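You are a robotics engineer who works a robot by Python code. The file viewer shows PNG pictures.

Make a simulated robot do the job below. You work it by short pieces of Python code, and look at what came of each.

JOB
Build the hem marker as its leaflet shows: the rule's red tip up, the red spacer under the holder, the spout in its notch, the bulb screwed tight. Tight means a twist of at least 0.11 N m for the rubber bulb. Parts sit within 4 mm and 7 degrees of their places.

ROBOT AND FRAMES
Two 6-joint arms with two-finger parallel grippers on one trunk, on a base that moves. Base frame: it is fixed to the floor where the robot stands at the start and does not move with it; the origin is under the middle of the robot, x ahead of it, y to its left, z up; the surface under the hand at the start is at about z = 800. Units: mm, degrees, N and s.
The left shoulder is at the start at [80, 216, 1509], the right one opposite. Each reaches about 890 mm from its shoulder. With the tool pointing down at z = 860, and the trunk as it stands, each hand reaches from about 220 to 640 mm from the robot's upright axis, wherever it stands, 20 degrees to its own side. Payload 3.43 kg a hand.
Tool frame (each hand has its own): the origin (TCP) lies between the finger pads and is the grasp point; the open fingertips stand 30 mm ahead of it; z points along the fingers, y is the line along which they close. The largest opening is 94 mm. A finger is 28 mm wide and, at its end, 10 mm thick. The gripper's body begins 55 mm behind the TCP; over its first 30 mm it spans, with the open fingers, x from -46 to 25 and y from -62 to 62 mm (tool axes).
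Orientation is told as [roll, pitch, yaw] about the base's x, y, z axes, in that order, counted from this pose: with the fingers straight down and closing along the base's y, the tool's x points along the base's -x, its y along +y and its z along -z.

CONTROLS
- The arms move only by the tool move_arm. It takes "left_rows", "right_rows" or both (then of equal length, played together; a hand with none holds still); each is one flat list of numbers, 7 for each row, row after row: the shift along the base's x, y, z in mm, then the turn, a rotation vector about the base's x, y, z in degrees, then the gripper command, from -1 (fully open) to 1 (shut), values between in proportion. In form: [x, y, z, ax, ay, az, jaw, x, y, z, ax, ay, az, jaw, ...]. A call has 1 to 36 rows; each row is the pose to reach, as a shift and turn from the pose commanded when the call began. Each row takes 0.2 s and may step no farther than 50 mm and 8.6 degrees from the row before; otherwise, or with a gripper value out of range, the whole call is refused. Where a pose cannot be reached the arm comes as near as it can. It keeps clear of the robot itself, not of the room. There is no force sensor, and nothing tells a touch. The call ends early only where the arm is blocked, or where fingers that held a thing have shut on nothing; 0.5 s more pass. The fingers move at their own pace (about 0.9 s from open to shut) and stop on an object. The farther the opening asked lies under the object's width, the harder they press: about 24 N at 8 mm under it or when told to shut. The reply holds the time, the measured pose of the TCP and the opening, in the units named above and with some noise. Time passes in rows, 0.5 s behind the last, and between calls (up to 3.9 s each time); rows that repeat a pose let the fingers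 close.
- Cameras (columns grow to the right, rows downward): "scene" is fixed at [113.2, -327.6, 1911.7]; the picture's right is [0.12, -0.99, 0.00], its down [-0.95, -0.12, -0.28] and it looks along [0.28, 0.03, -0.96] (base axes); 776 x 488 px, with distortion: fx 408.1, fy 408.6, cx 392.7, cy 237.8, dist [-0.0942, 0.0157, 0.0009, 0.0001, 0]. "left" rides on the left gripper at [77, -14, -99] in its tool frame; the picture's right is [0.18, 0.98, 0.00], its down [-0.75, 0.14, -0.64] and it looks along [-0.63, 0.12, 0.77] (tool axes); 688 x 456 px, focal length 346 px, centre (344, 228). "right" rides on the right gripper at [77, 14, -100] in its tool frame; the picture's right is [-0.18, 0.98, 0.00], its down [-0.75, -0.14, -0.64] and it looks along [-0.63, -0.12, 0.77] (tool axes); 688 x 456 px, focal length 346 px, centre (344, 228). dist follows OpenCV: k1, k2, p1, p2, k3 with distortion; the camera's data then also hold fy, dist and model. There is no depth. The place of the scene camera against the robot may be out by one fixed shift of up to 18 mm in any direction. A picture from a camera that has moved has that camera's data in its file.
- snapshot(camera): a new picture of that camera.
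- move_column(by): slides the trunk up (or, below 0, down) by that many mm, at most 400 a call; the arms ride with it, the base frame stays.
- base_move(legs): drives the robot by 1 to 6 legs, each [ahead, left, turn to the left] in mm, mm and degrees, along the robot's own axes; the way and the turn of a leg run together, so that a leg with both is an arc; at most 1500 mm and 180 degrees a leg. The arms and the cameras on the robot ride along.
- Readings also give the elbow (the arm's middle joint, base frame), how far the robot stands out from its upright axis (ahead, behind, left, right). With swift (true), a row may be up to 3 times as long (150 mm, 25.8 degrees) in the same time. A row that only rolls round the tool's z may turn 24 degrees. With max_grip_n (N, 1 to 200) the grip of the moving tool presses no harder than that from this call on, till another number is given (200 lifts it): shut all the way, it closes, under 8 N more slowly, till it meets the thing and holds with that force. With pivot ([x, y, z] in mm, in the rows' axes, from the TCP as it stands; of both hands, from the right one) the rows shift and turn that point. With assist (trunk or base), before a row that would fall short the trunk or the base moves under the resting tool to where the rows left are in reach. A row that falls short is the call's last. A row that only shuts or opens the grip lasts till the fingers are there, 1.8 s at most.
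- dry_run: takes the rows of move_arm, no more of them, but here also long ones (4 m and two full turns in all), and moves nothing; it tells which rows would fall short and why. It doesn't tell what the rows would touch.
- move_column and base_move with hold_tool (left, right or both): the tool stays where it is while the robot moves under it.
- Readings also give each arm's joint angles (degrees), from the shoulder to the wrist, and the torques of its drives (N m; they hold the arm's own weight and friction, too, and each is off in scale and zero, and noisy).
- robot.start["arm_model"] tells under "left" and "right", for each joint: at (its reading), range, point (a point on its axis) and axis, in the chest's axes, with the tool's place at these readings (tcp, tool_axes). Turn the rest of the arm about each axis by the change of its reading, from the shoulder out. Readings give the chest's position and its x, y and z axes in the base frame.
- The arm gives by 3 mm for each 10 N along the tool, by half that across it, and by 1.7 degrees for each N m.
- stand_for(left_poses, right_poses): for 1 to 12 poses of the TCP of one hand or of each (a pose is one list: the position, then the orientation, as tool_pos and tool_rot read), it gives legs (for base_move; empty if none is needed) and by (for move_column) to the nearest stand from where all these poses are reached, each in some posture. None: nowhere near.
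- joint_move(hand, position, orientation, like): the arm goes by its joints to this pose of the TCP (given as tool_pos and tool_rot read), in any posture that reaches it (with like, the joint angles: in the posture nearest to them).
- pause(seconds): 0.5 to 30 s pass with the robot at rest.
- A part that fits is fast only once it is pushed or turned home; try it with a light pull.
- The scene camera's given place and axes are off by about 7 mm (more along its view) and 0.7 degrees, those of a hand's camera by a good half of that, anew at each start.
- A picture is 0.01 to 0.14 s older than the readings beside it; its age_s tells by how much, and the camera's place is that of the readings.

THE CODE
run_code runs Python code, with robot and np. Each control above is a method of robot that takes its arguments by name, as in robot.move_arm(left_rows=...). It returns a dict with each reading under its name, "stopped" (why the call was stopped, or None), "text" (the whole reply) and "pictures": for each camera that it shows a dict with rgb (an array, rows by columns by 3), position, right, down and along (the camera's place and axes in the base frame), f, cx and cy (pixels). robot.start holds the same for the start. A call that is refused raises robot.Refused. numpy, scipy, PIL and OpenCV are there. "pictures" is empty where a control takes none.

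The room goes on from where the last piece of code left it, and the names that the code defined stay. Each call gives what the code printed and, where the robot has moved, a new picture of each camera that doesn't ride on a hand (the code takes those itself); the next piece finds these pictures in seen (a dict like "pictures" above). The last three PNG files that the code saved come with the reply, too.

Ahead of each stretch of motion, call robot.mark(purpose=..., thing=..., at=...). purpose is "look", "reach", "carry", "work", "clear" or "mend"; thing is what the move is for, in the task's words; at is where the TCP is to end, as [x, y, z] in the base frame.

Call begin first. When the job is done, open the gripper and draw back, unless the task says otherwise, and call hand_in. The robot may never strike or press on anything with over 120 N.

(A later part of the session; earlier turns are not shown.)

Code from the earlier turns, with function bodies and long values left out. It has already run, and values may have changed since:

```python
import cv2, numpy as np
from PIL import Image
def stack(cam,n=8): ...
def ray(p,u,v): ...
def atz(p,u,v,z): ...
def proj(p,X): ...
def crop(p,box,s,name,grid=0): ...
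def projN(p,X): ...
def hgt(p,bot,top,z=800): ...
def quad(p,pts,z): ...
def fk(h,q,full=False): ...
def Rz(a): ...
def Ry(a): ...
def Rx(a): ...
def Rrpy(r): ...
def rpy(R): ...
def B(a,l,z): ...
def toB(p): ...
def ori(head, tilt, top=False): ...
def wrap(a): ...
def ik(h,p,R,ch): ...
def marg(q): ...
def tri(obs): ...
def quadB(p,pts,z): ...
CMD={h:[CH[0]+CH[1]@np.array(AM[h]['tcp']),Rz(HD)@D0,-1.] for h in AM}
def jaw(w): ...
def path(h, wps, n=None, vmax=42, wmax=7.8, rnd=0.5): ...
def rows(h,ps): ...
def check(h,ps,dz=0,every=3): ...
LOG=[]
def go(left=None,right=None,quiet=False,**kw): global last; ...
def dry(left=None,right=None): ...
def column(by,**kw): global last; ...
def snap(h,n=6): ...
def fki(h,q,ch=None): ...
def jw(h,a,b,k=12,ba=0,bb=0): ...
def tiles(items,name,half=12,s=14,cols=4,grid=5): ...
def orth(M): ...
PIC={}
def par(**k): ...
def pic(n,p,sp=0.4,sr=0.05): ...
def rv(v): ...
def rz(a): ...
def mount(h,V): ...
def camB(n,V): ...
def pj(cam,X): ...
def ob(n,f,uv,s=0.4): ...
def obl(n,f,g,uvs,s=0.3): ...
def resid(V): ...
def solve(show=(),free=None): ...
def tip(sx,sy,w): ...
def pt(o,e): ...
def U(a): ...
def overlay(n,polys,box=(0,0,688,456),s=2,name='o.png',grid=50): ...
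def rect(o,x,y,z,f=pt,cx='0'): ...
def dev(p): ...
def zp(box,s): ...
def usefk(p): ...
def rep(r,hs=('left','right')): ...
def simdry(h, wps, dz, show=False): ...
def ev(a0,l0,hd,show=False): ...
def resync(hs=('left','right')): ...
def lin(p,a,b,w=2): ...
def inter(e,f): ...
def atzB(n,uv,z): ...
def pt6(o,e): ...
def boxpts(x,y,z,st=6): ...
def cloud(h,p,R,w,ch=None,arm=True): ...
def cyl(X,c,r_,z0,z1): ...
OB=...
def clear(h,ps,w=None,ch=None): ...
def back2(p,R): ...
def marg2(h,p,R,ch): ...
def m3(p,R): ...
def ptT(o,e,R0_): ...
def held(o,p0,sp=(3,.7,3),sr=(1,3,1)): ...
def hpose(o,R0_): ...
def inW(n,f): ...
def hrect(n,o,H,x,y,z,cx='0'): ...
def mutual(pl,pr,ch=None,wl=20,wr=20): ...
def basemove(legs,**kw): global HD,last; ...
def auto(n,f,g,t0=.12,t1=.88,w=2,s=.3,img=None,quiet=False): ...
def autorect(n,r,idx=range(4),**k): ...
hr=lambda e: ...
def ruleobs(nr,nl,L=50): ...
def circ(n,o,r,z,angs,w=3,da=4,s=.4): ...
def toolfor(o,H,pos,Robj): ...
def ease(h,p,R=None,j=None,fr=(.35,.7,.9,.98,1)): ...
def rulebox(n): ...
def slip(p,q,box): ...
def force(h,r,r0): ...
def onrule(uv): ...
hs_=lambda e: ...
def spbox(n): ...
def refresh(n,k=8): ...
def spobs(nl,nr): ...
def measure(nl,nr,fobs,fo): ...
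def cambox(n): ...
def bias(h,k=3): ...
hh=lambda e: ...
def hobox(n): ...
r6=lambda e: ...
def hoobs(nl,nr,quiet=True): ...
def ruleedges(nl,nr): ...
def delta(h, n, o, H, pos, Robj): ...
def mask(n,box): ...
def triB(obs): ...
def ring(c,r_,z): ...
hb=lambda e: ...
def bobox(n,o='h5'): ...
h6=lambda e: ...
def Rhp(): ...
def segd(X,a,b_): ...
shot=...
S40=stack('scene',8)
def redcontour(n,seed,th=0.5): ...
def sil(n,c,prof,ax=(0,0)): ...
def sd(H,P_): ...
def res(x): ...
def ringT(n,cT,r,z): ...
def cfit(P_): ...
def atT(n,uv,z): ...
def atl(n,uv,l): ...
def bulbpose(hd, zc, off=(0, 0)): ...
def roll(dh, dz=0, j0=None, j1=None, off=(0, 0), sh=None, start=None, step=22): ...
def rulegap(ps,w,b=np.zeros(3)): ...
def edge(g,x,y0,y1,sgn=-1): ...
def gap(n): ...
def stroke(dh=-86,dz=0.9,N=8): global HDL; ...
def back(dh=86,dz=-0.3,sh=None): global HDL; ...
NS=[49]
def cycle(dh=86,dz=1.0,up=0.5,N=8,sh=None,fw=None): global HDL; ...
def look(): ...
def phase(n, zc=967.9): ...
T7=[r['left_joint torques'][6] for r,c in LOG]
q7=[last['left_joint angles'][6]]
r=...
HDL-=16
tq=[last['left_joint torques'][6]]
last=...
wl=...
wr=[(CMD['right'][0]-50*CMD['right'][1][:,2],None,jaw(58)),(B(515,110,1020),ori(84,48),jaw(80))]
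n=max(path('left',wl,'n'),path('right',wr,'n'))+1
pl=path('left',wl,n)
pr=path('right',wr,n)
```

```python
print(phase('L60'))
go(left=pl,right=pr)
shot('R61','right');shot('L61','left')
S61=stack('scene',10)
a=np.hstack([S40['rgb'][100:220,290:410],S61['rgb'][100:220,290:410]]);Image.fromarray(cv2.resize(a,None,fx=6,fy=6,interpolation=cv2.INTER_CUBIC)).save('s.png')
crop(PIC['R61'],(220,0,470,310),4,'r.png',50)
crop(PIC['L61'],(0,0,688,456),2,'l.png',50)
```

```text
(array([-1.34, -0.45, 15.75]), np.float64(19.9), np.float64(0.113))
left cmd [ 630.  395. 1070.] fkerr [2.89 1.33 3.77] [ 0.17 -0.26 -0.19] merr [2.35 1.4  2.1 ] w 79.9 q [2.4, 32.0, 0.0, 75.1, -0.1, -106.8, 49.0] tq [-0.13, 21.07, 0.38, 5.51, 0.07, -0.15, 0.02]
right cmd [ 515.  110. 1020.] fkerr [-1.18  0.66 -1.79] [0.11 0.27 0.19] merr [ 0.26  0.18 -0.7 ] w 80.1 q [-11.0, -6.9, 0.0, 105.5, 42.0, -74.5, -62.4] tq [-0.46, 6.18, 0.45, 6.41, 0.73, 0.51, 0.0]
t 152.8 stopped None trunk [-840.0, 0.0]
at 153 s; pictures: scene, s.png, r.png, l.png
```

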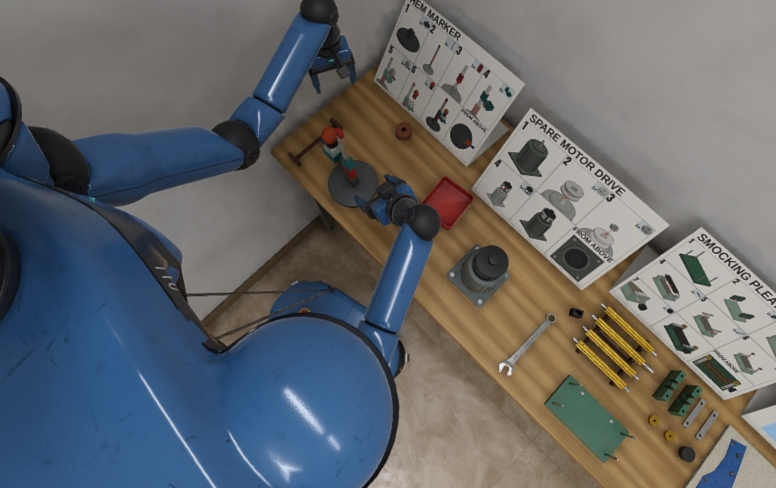

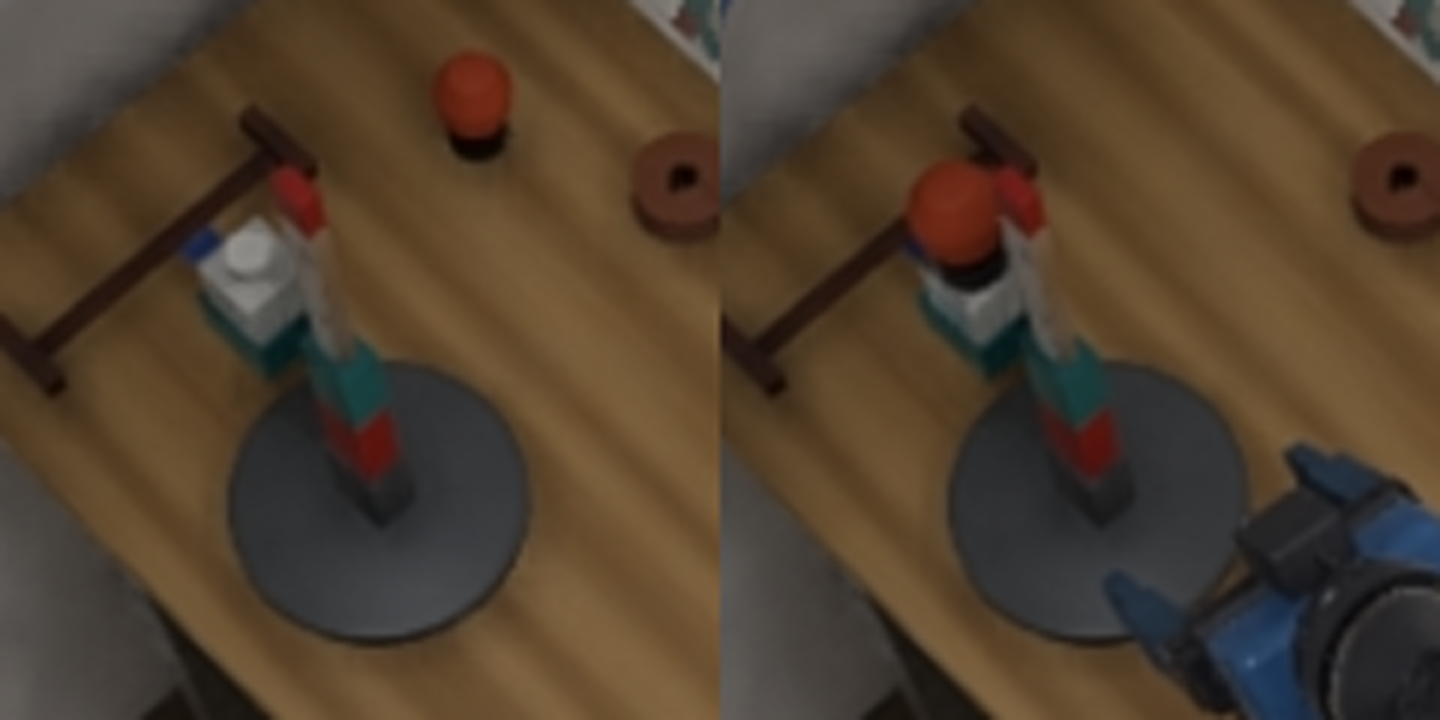

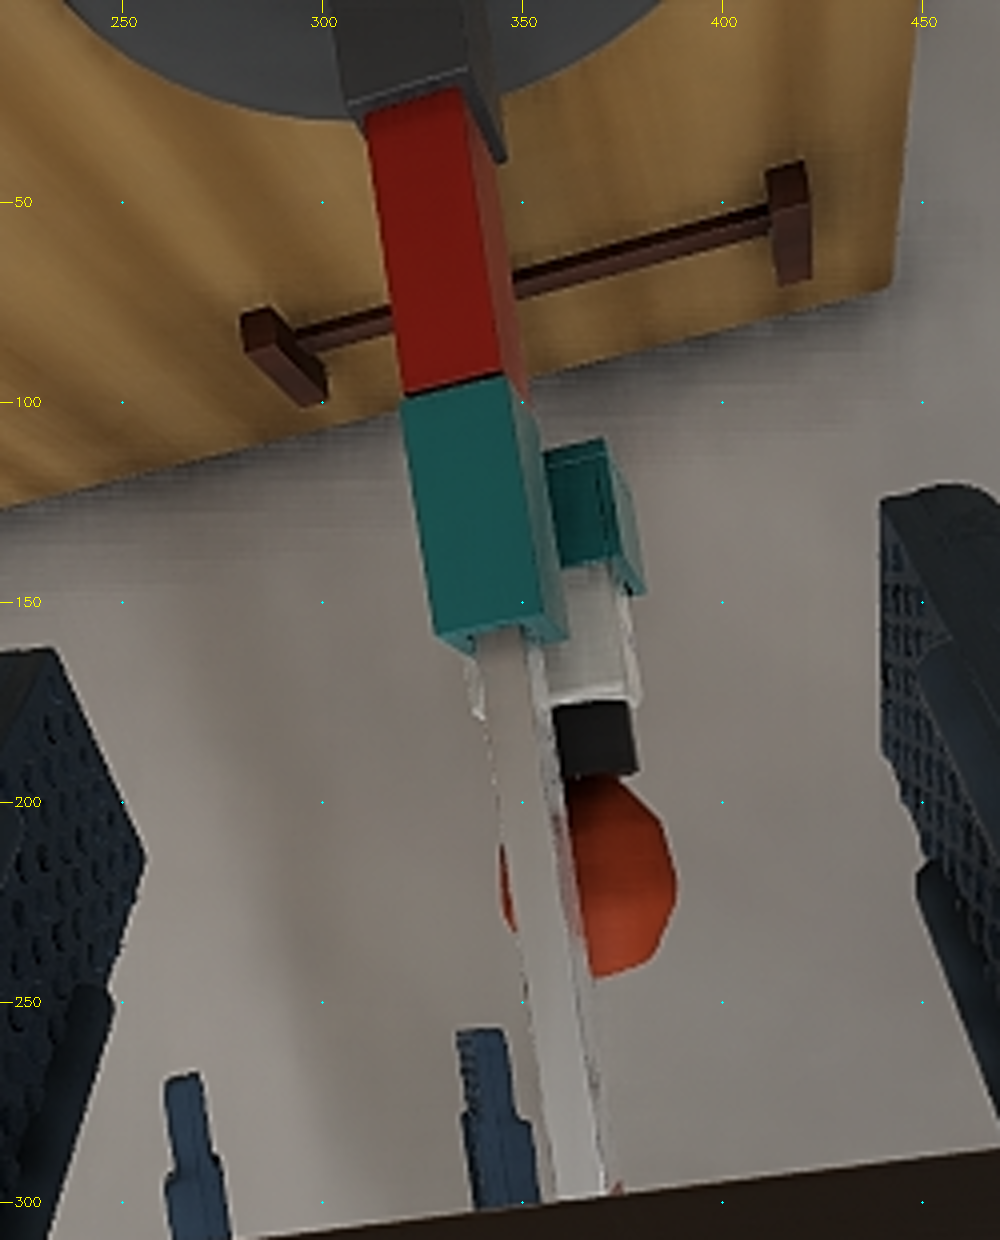

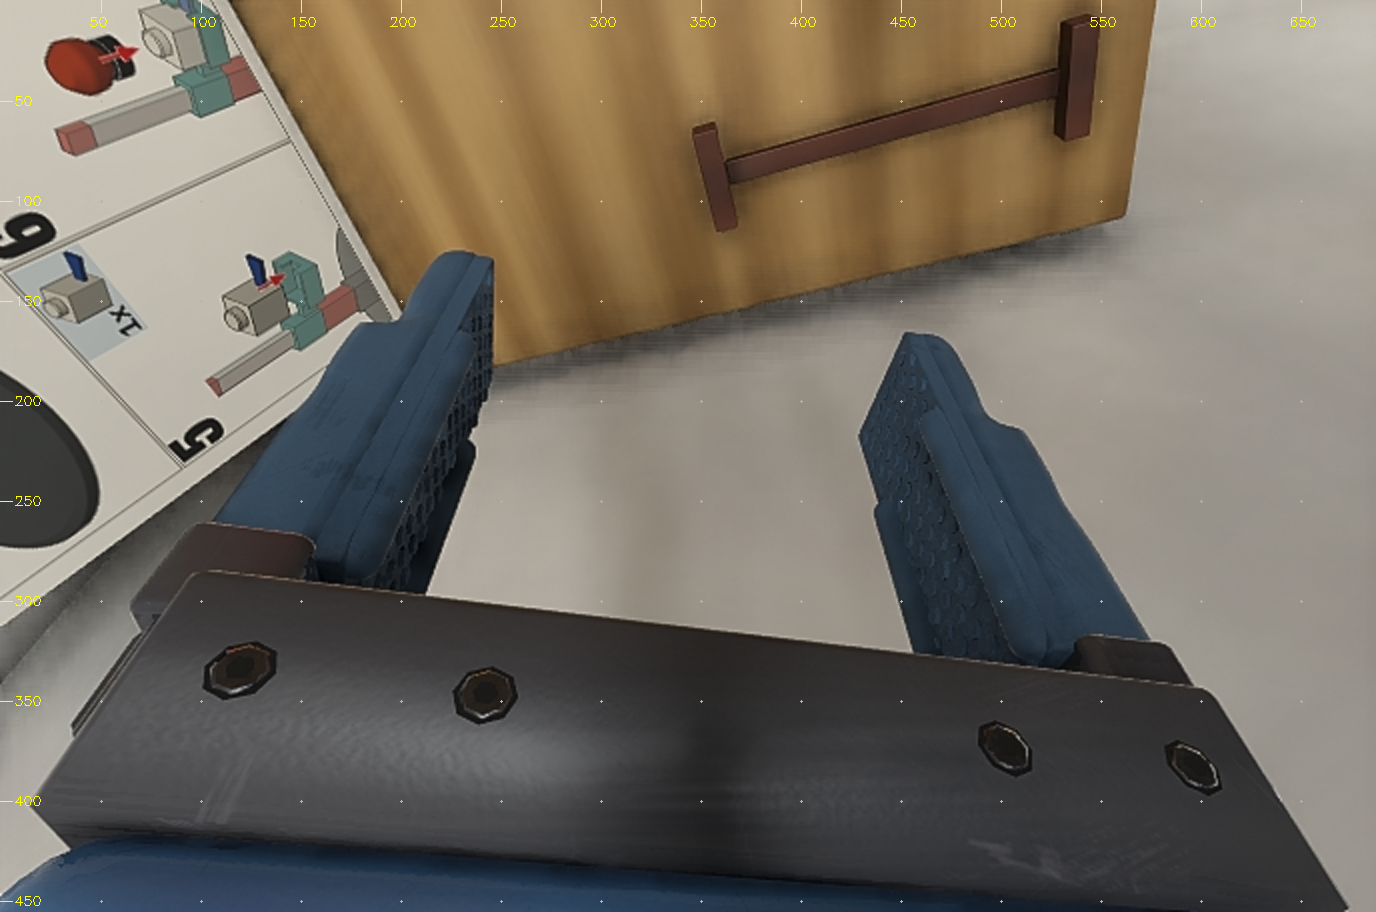

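```python
z2=zp((0,0),2)
A_,B1,C1=[atzB('L60',z2(*q),942) for q in [(752,135),(646,161),(780,285)]]
print('cup',A_,B1,C1,np.degrees(np.arctan2(*(B1-A_)[1::-1])),np.degrees(np.arctan2(*(C1-A_)[1::-1])))
P4=[atzB('L60',z2(*q),1094) for q in [(290,270),(456,230),(587,483),(447,515)]];print('rule top',np.mean(P4,0),np.degrees(np.arctan2(*(P4[2]+P4[3]-P4[0]-P4[1])[1::-1])))
z5=zp((220,0),4)
for nm,qs,l in [('socket top',[(347,105),(468,67)],239),('spacer bot',[(364,116),(461,88)],242),('spacer top',[(405,393),(502,371)],243),('sleeve bot',[(400,401),(508,377)],242.5),('sleeve top',[(434,635),(541,612)],243.8),('cap',[(629,701),(638,771)],312)]:
    print(nm,[atl('R61',z5(*q),l).round(1) for q in qs])
crop(PIC['L60'],(290,30,420,170),8,'l.png',20)
s0=robot.start['pictures']['scene']['rgb']
Image.fromarray(np.vstack([cv2.resize(x[60:488,250:776],None,fx=1.6,fy=1.6,interpolation=cv2.INTER_CUBIC) for x in (s0,S61['rgb'])])).save('s.png')
```

```text
cup [513.05 288.92 942.  ] [540.48 288.34 942.  ] [513.   330.27 942.  ] -1.2121797170376913 90.08018455797837
rule top [ 534.88  258.9  1094.  ] 90.9871171680745
socket top [array([546.8, 239. , 861.9]), array([523.1, 239. , 861.5])]
spacer bot [array([544.6, 242. , 862.9]), array([525.5, 242. , 863. ])]
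spacer top [array([544.8, 243. , 916.5]), array([525.9, 243. , 916.8])]
sleeve bot [array([545.8, 242.5, 917.9]), array([524.9, 242.5, 918.4])]
sleeve top [array([546.2, 243.8, 962.5]), array([525.5, 243.8, 962.3])]
cap [array([518.9, 312. , 969.1]), array([519.3, 312. , 985.5])]
at 153 s; pictures: l.png, s.png
```

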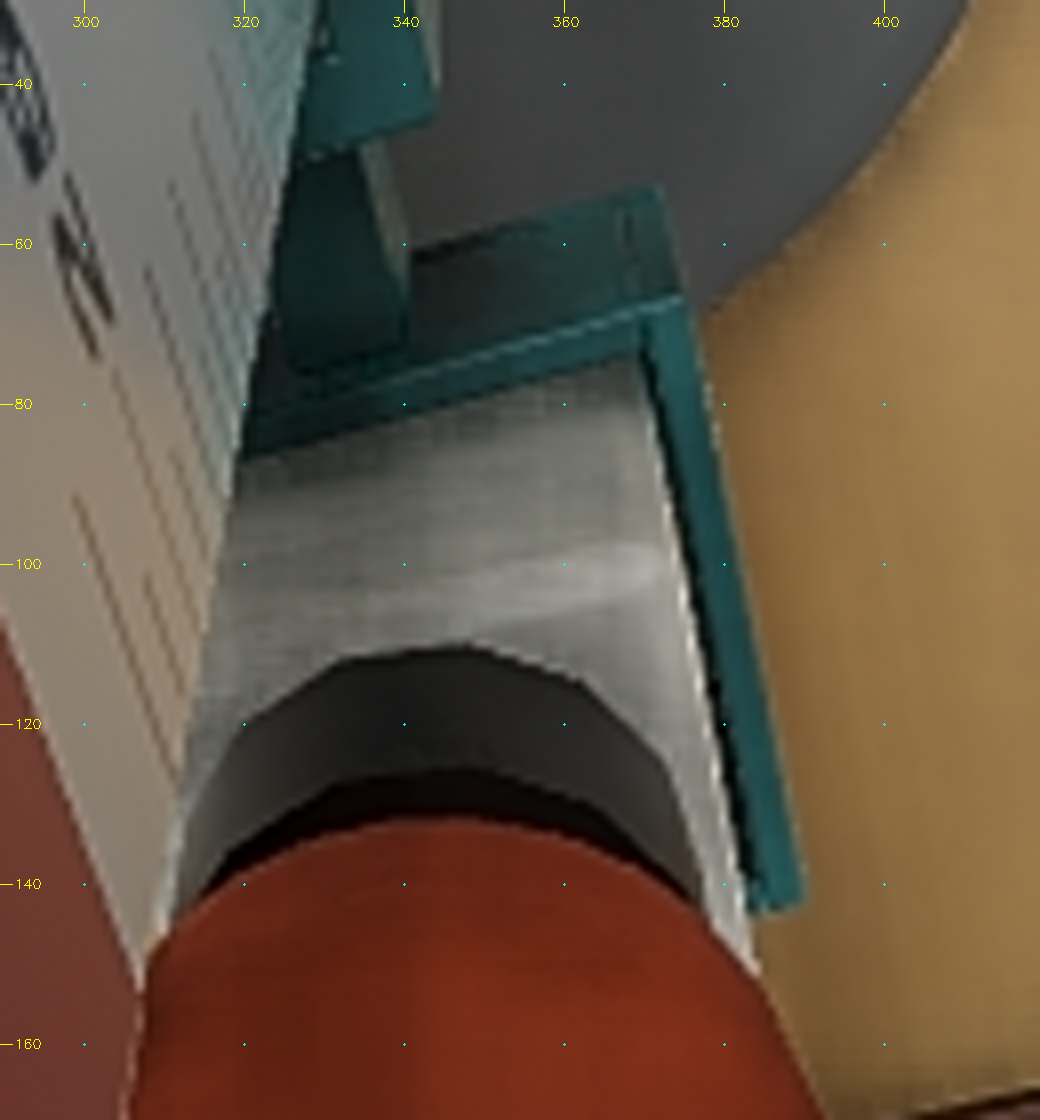

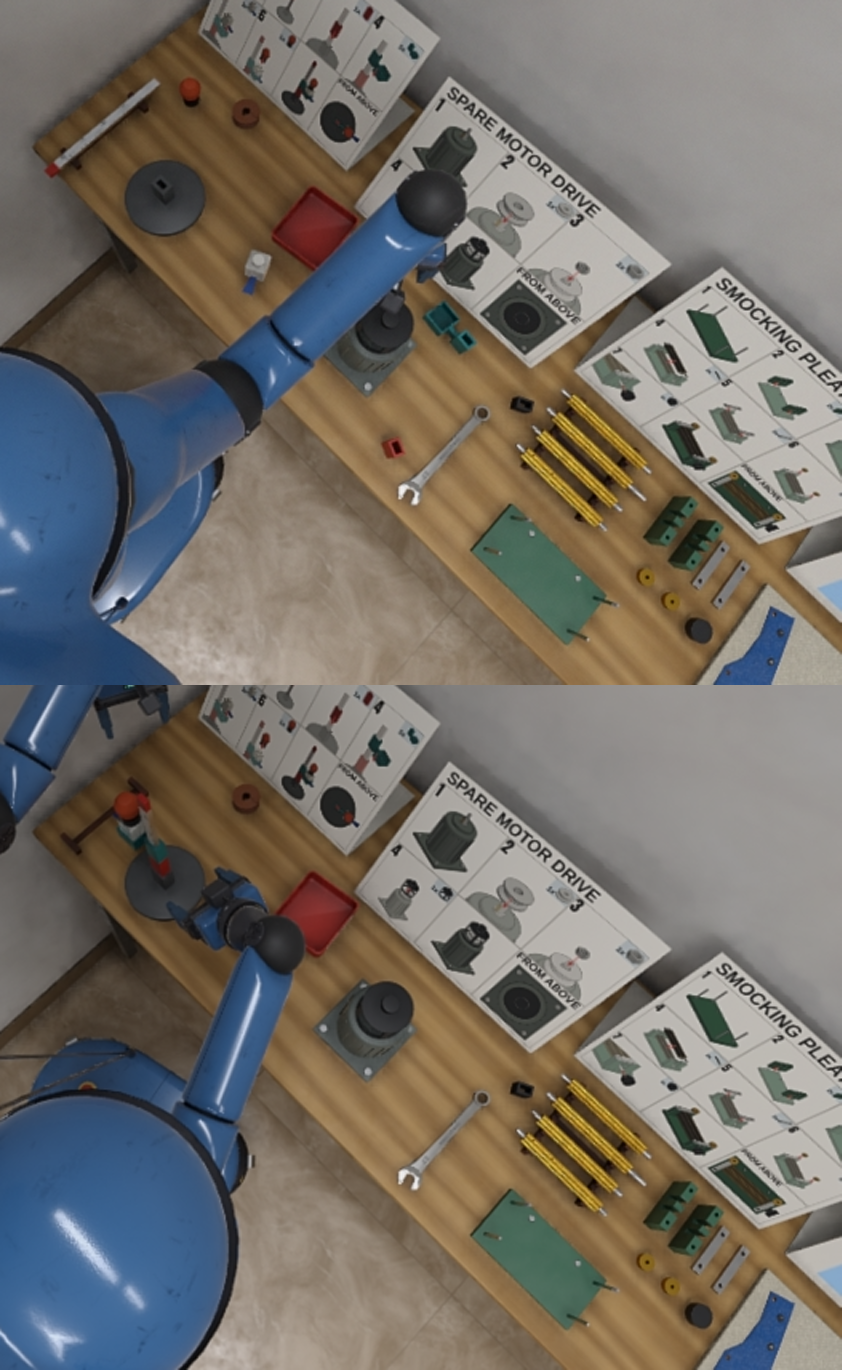

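Request:
hand_in()

```text
Handed in.
```

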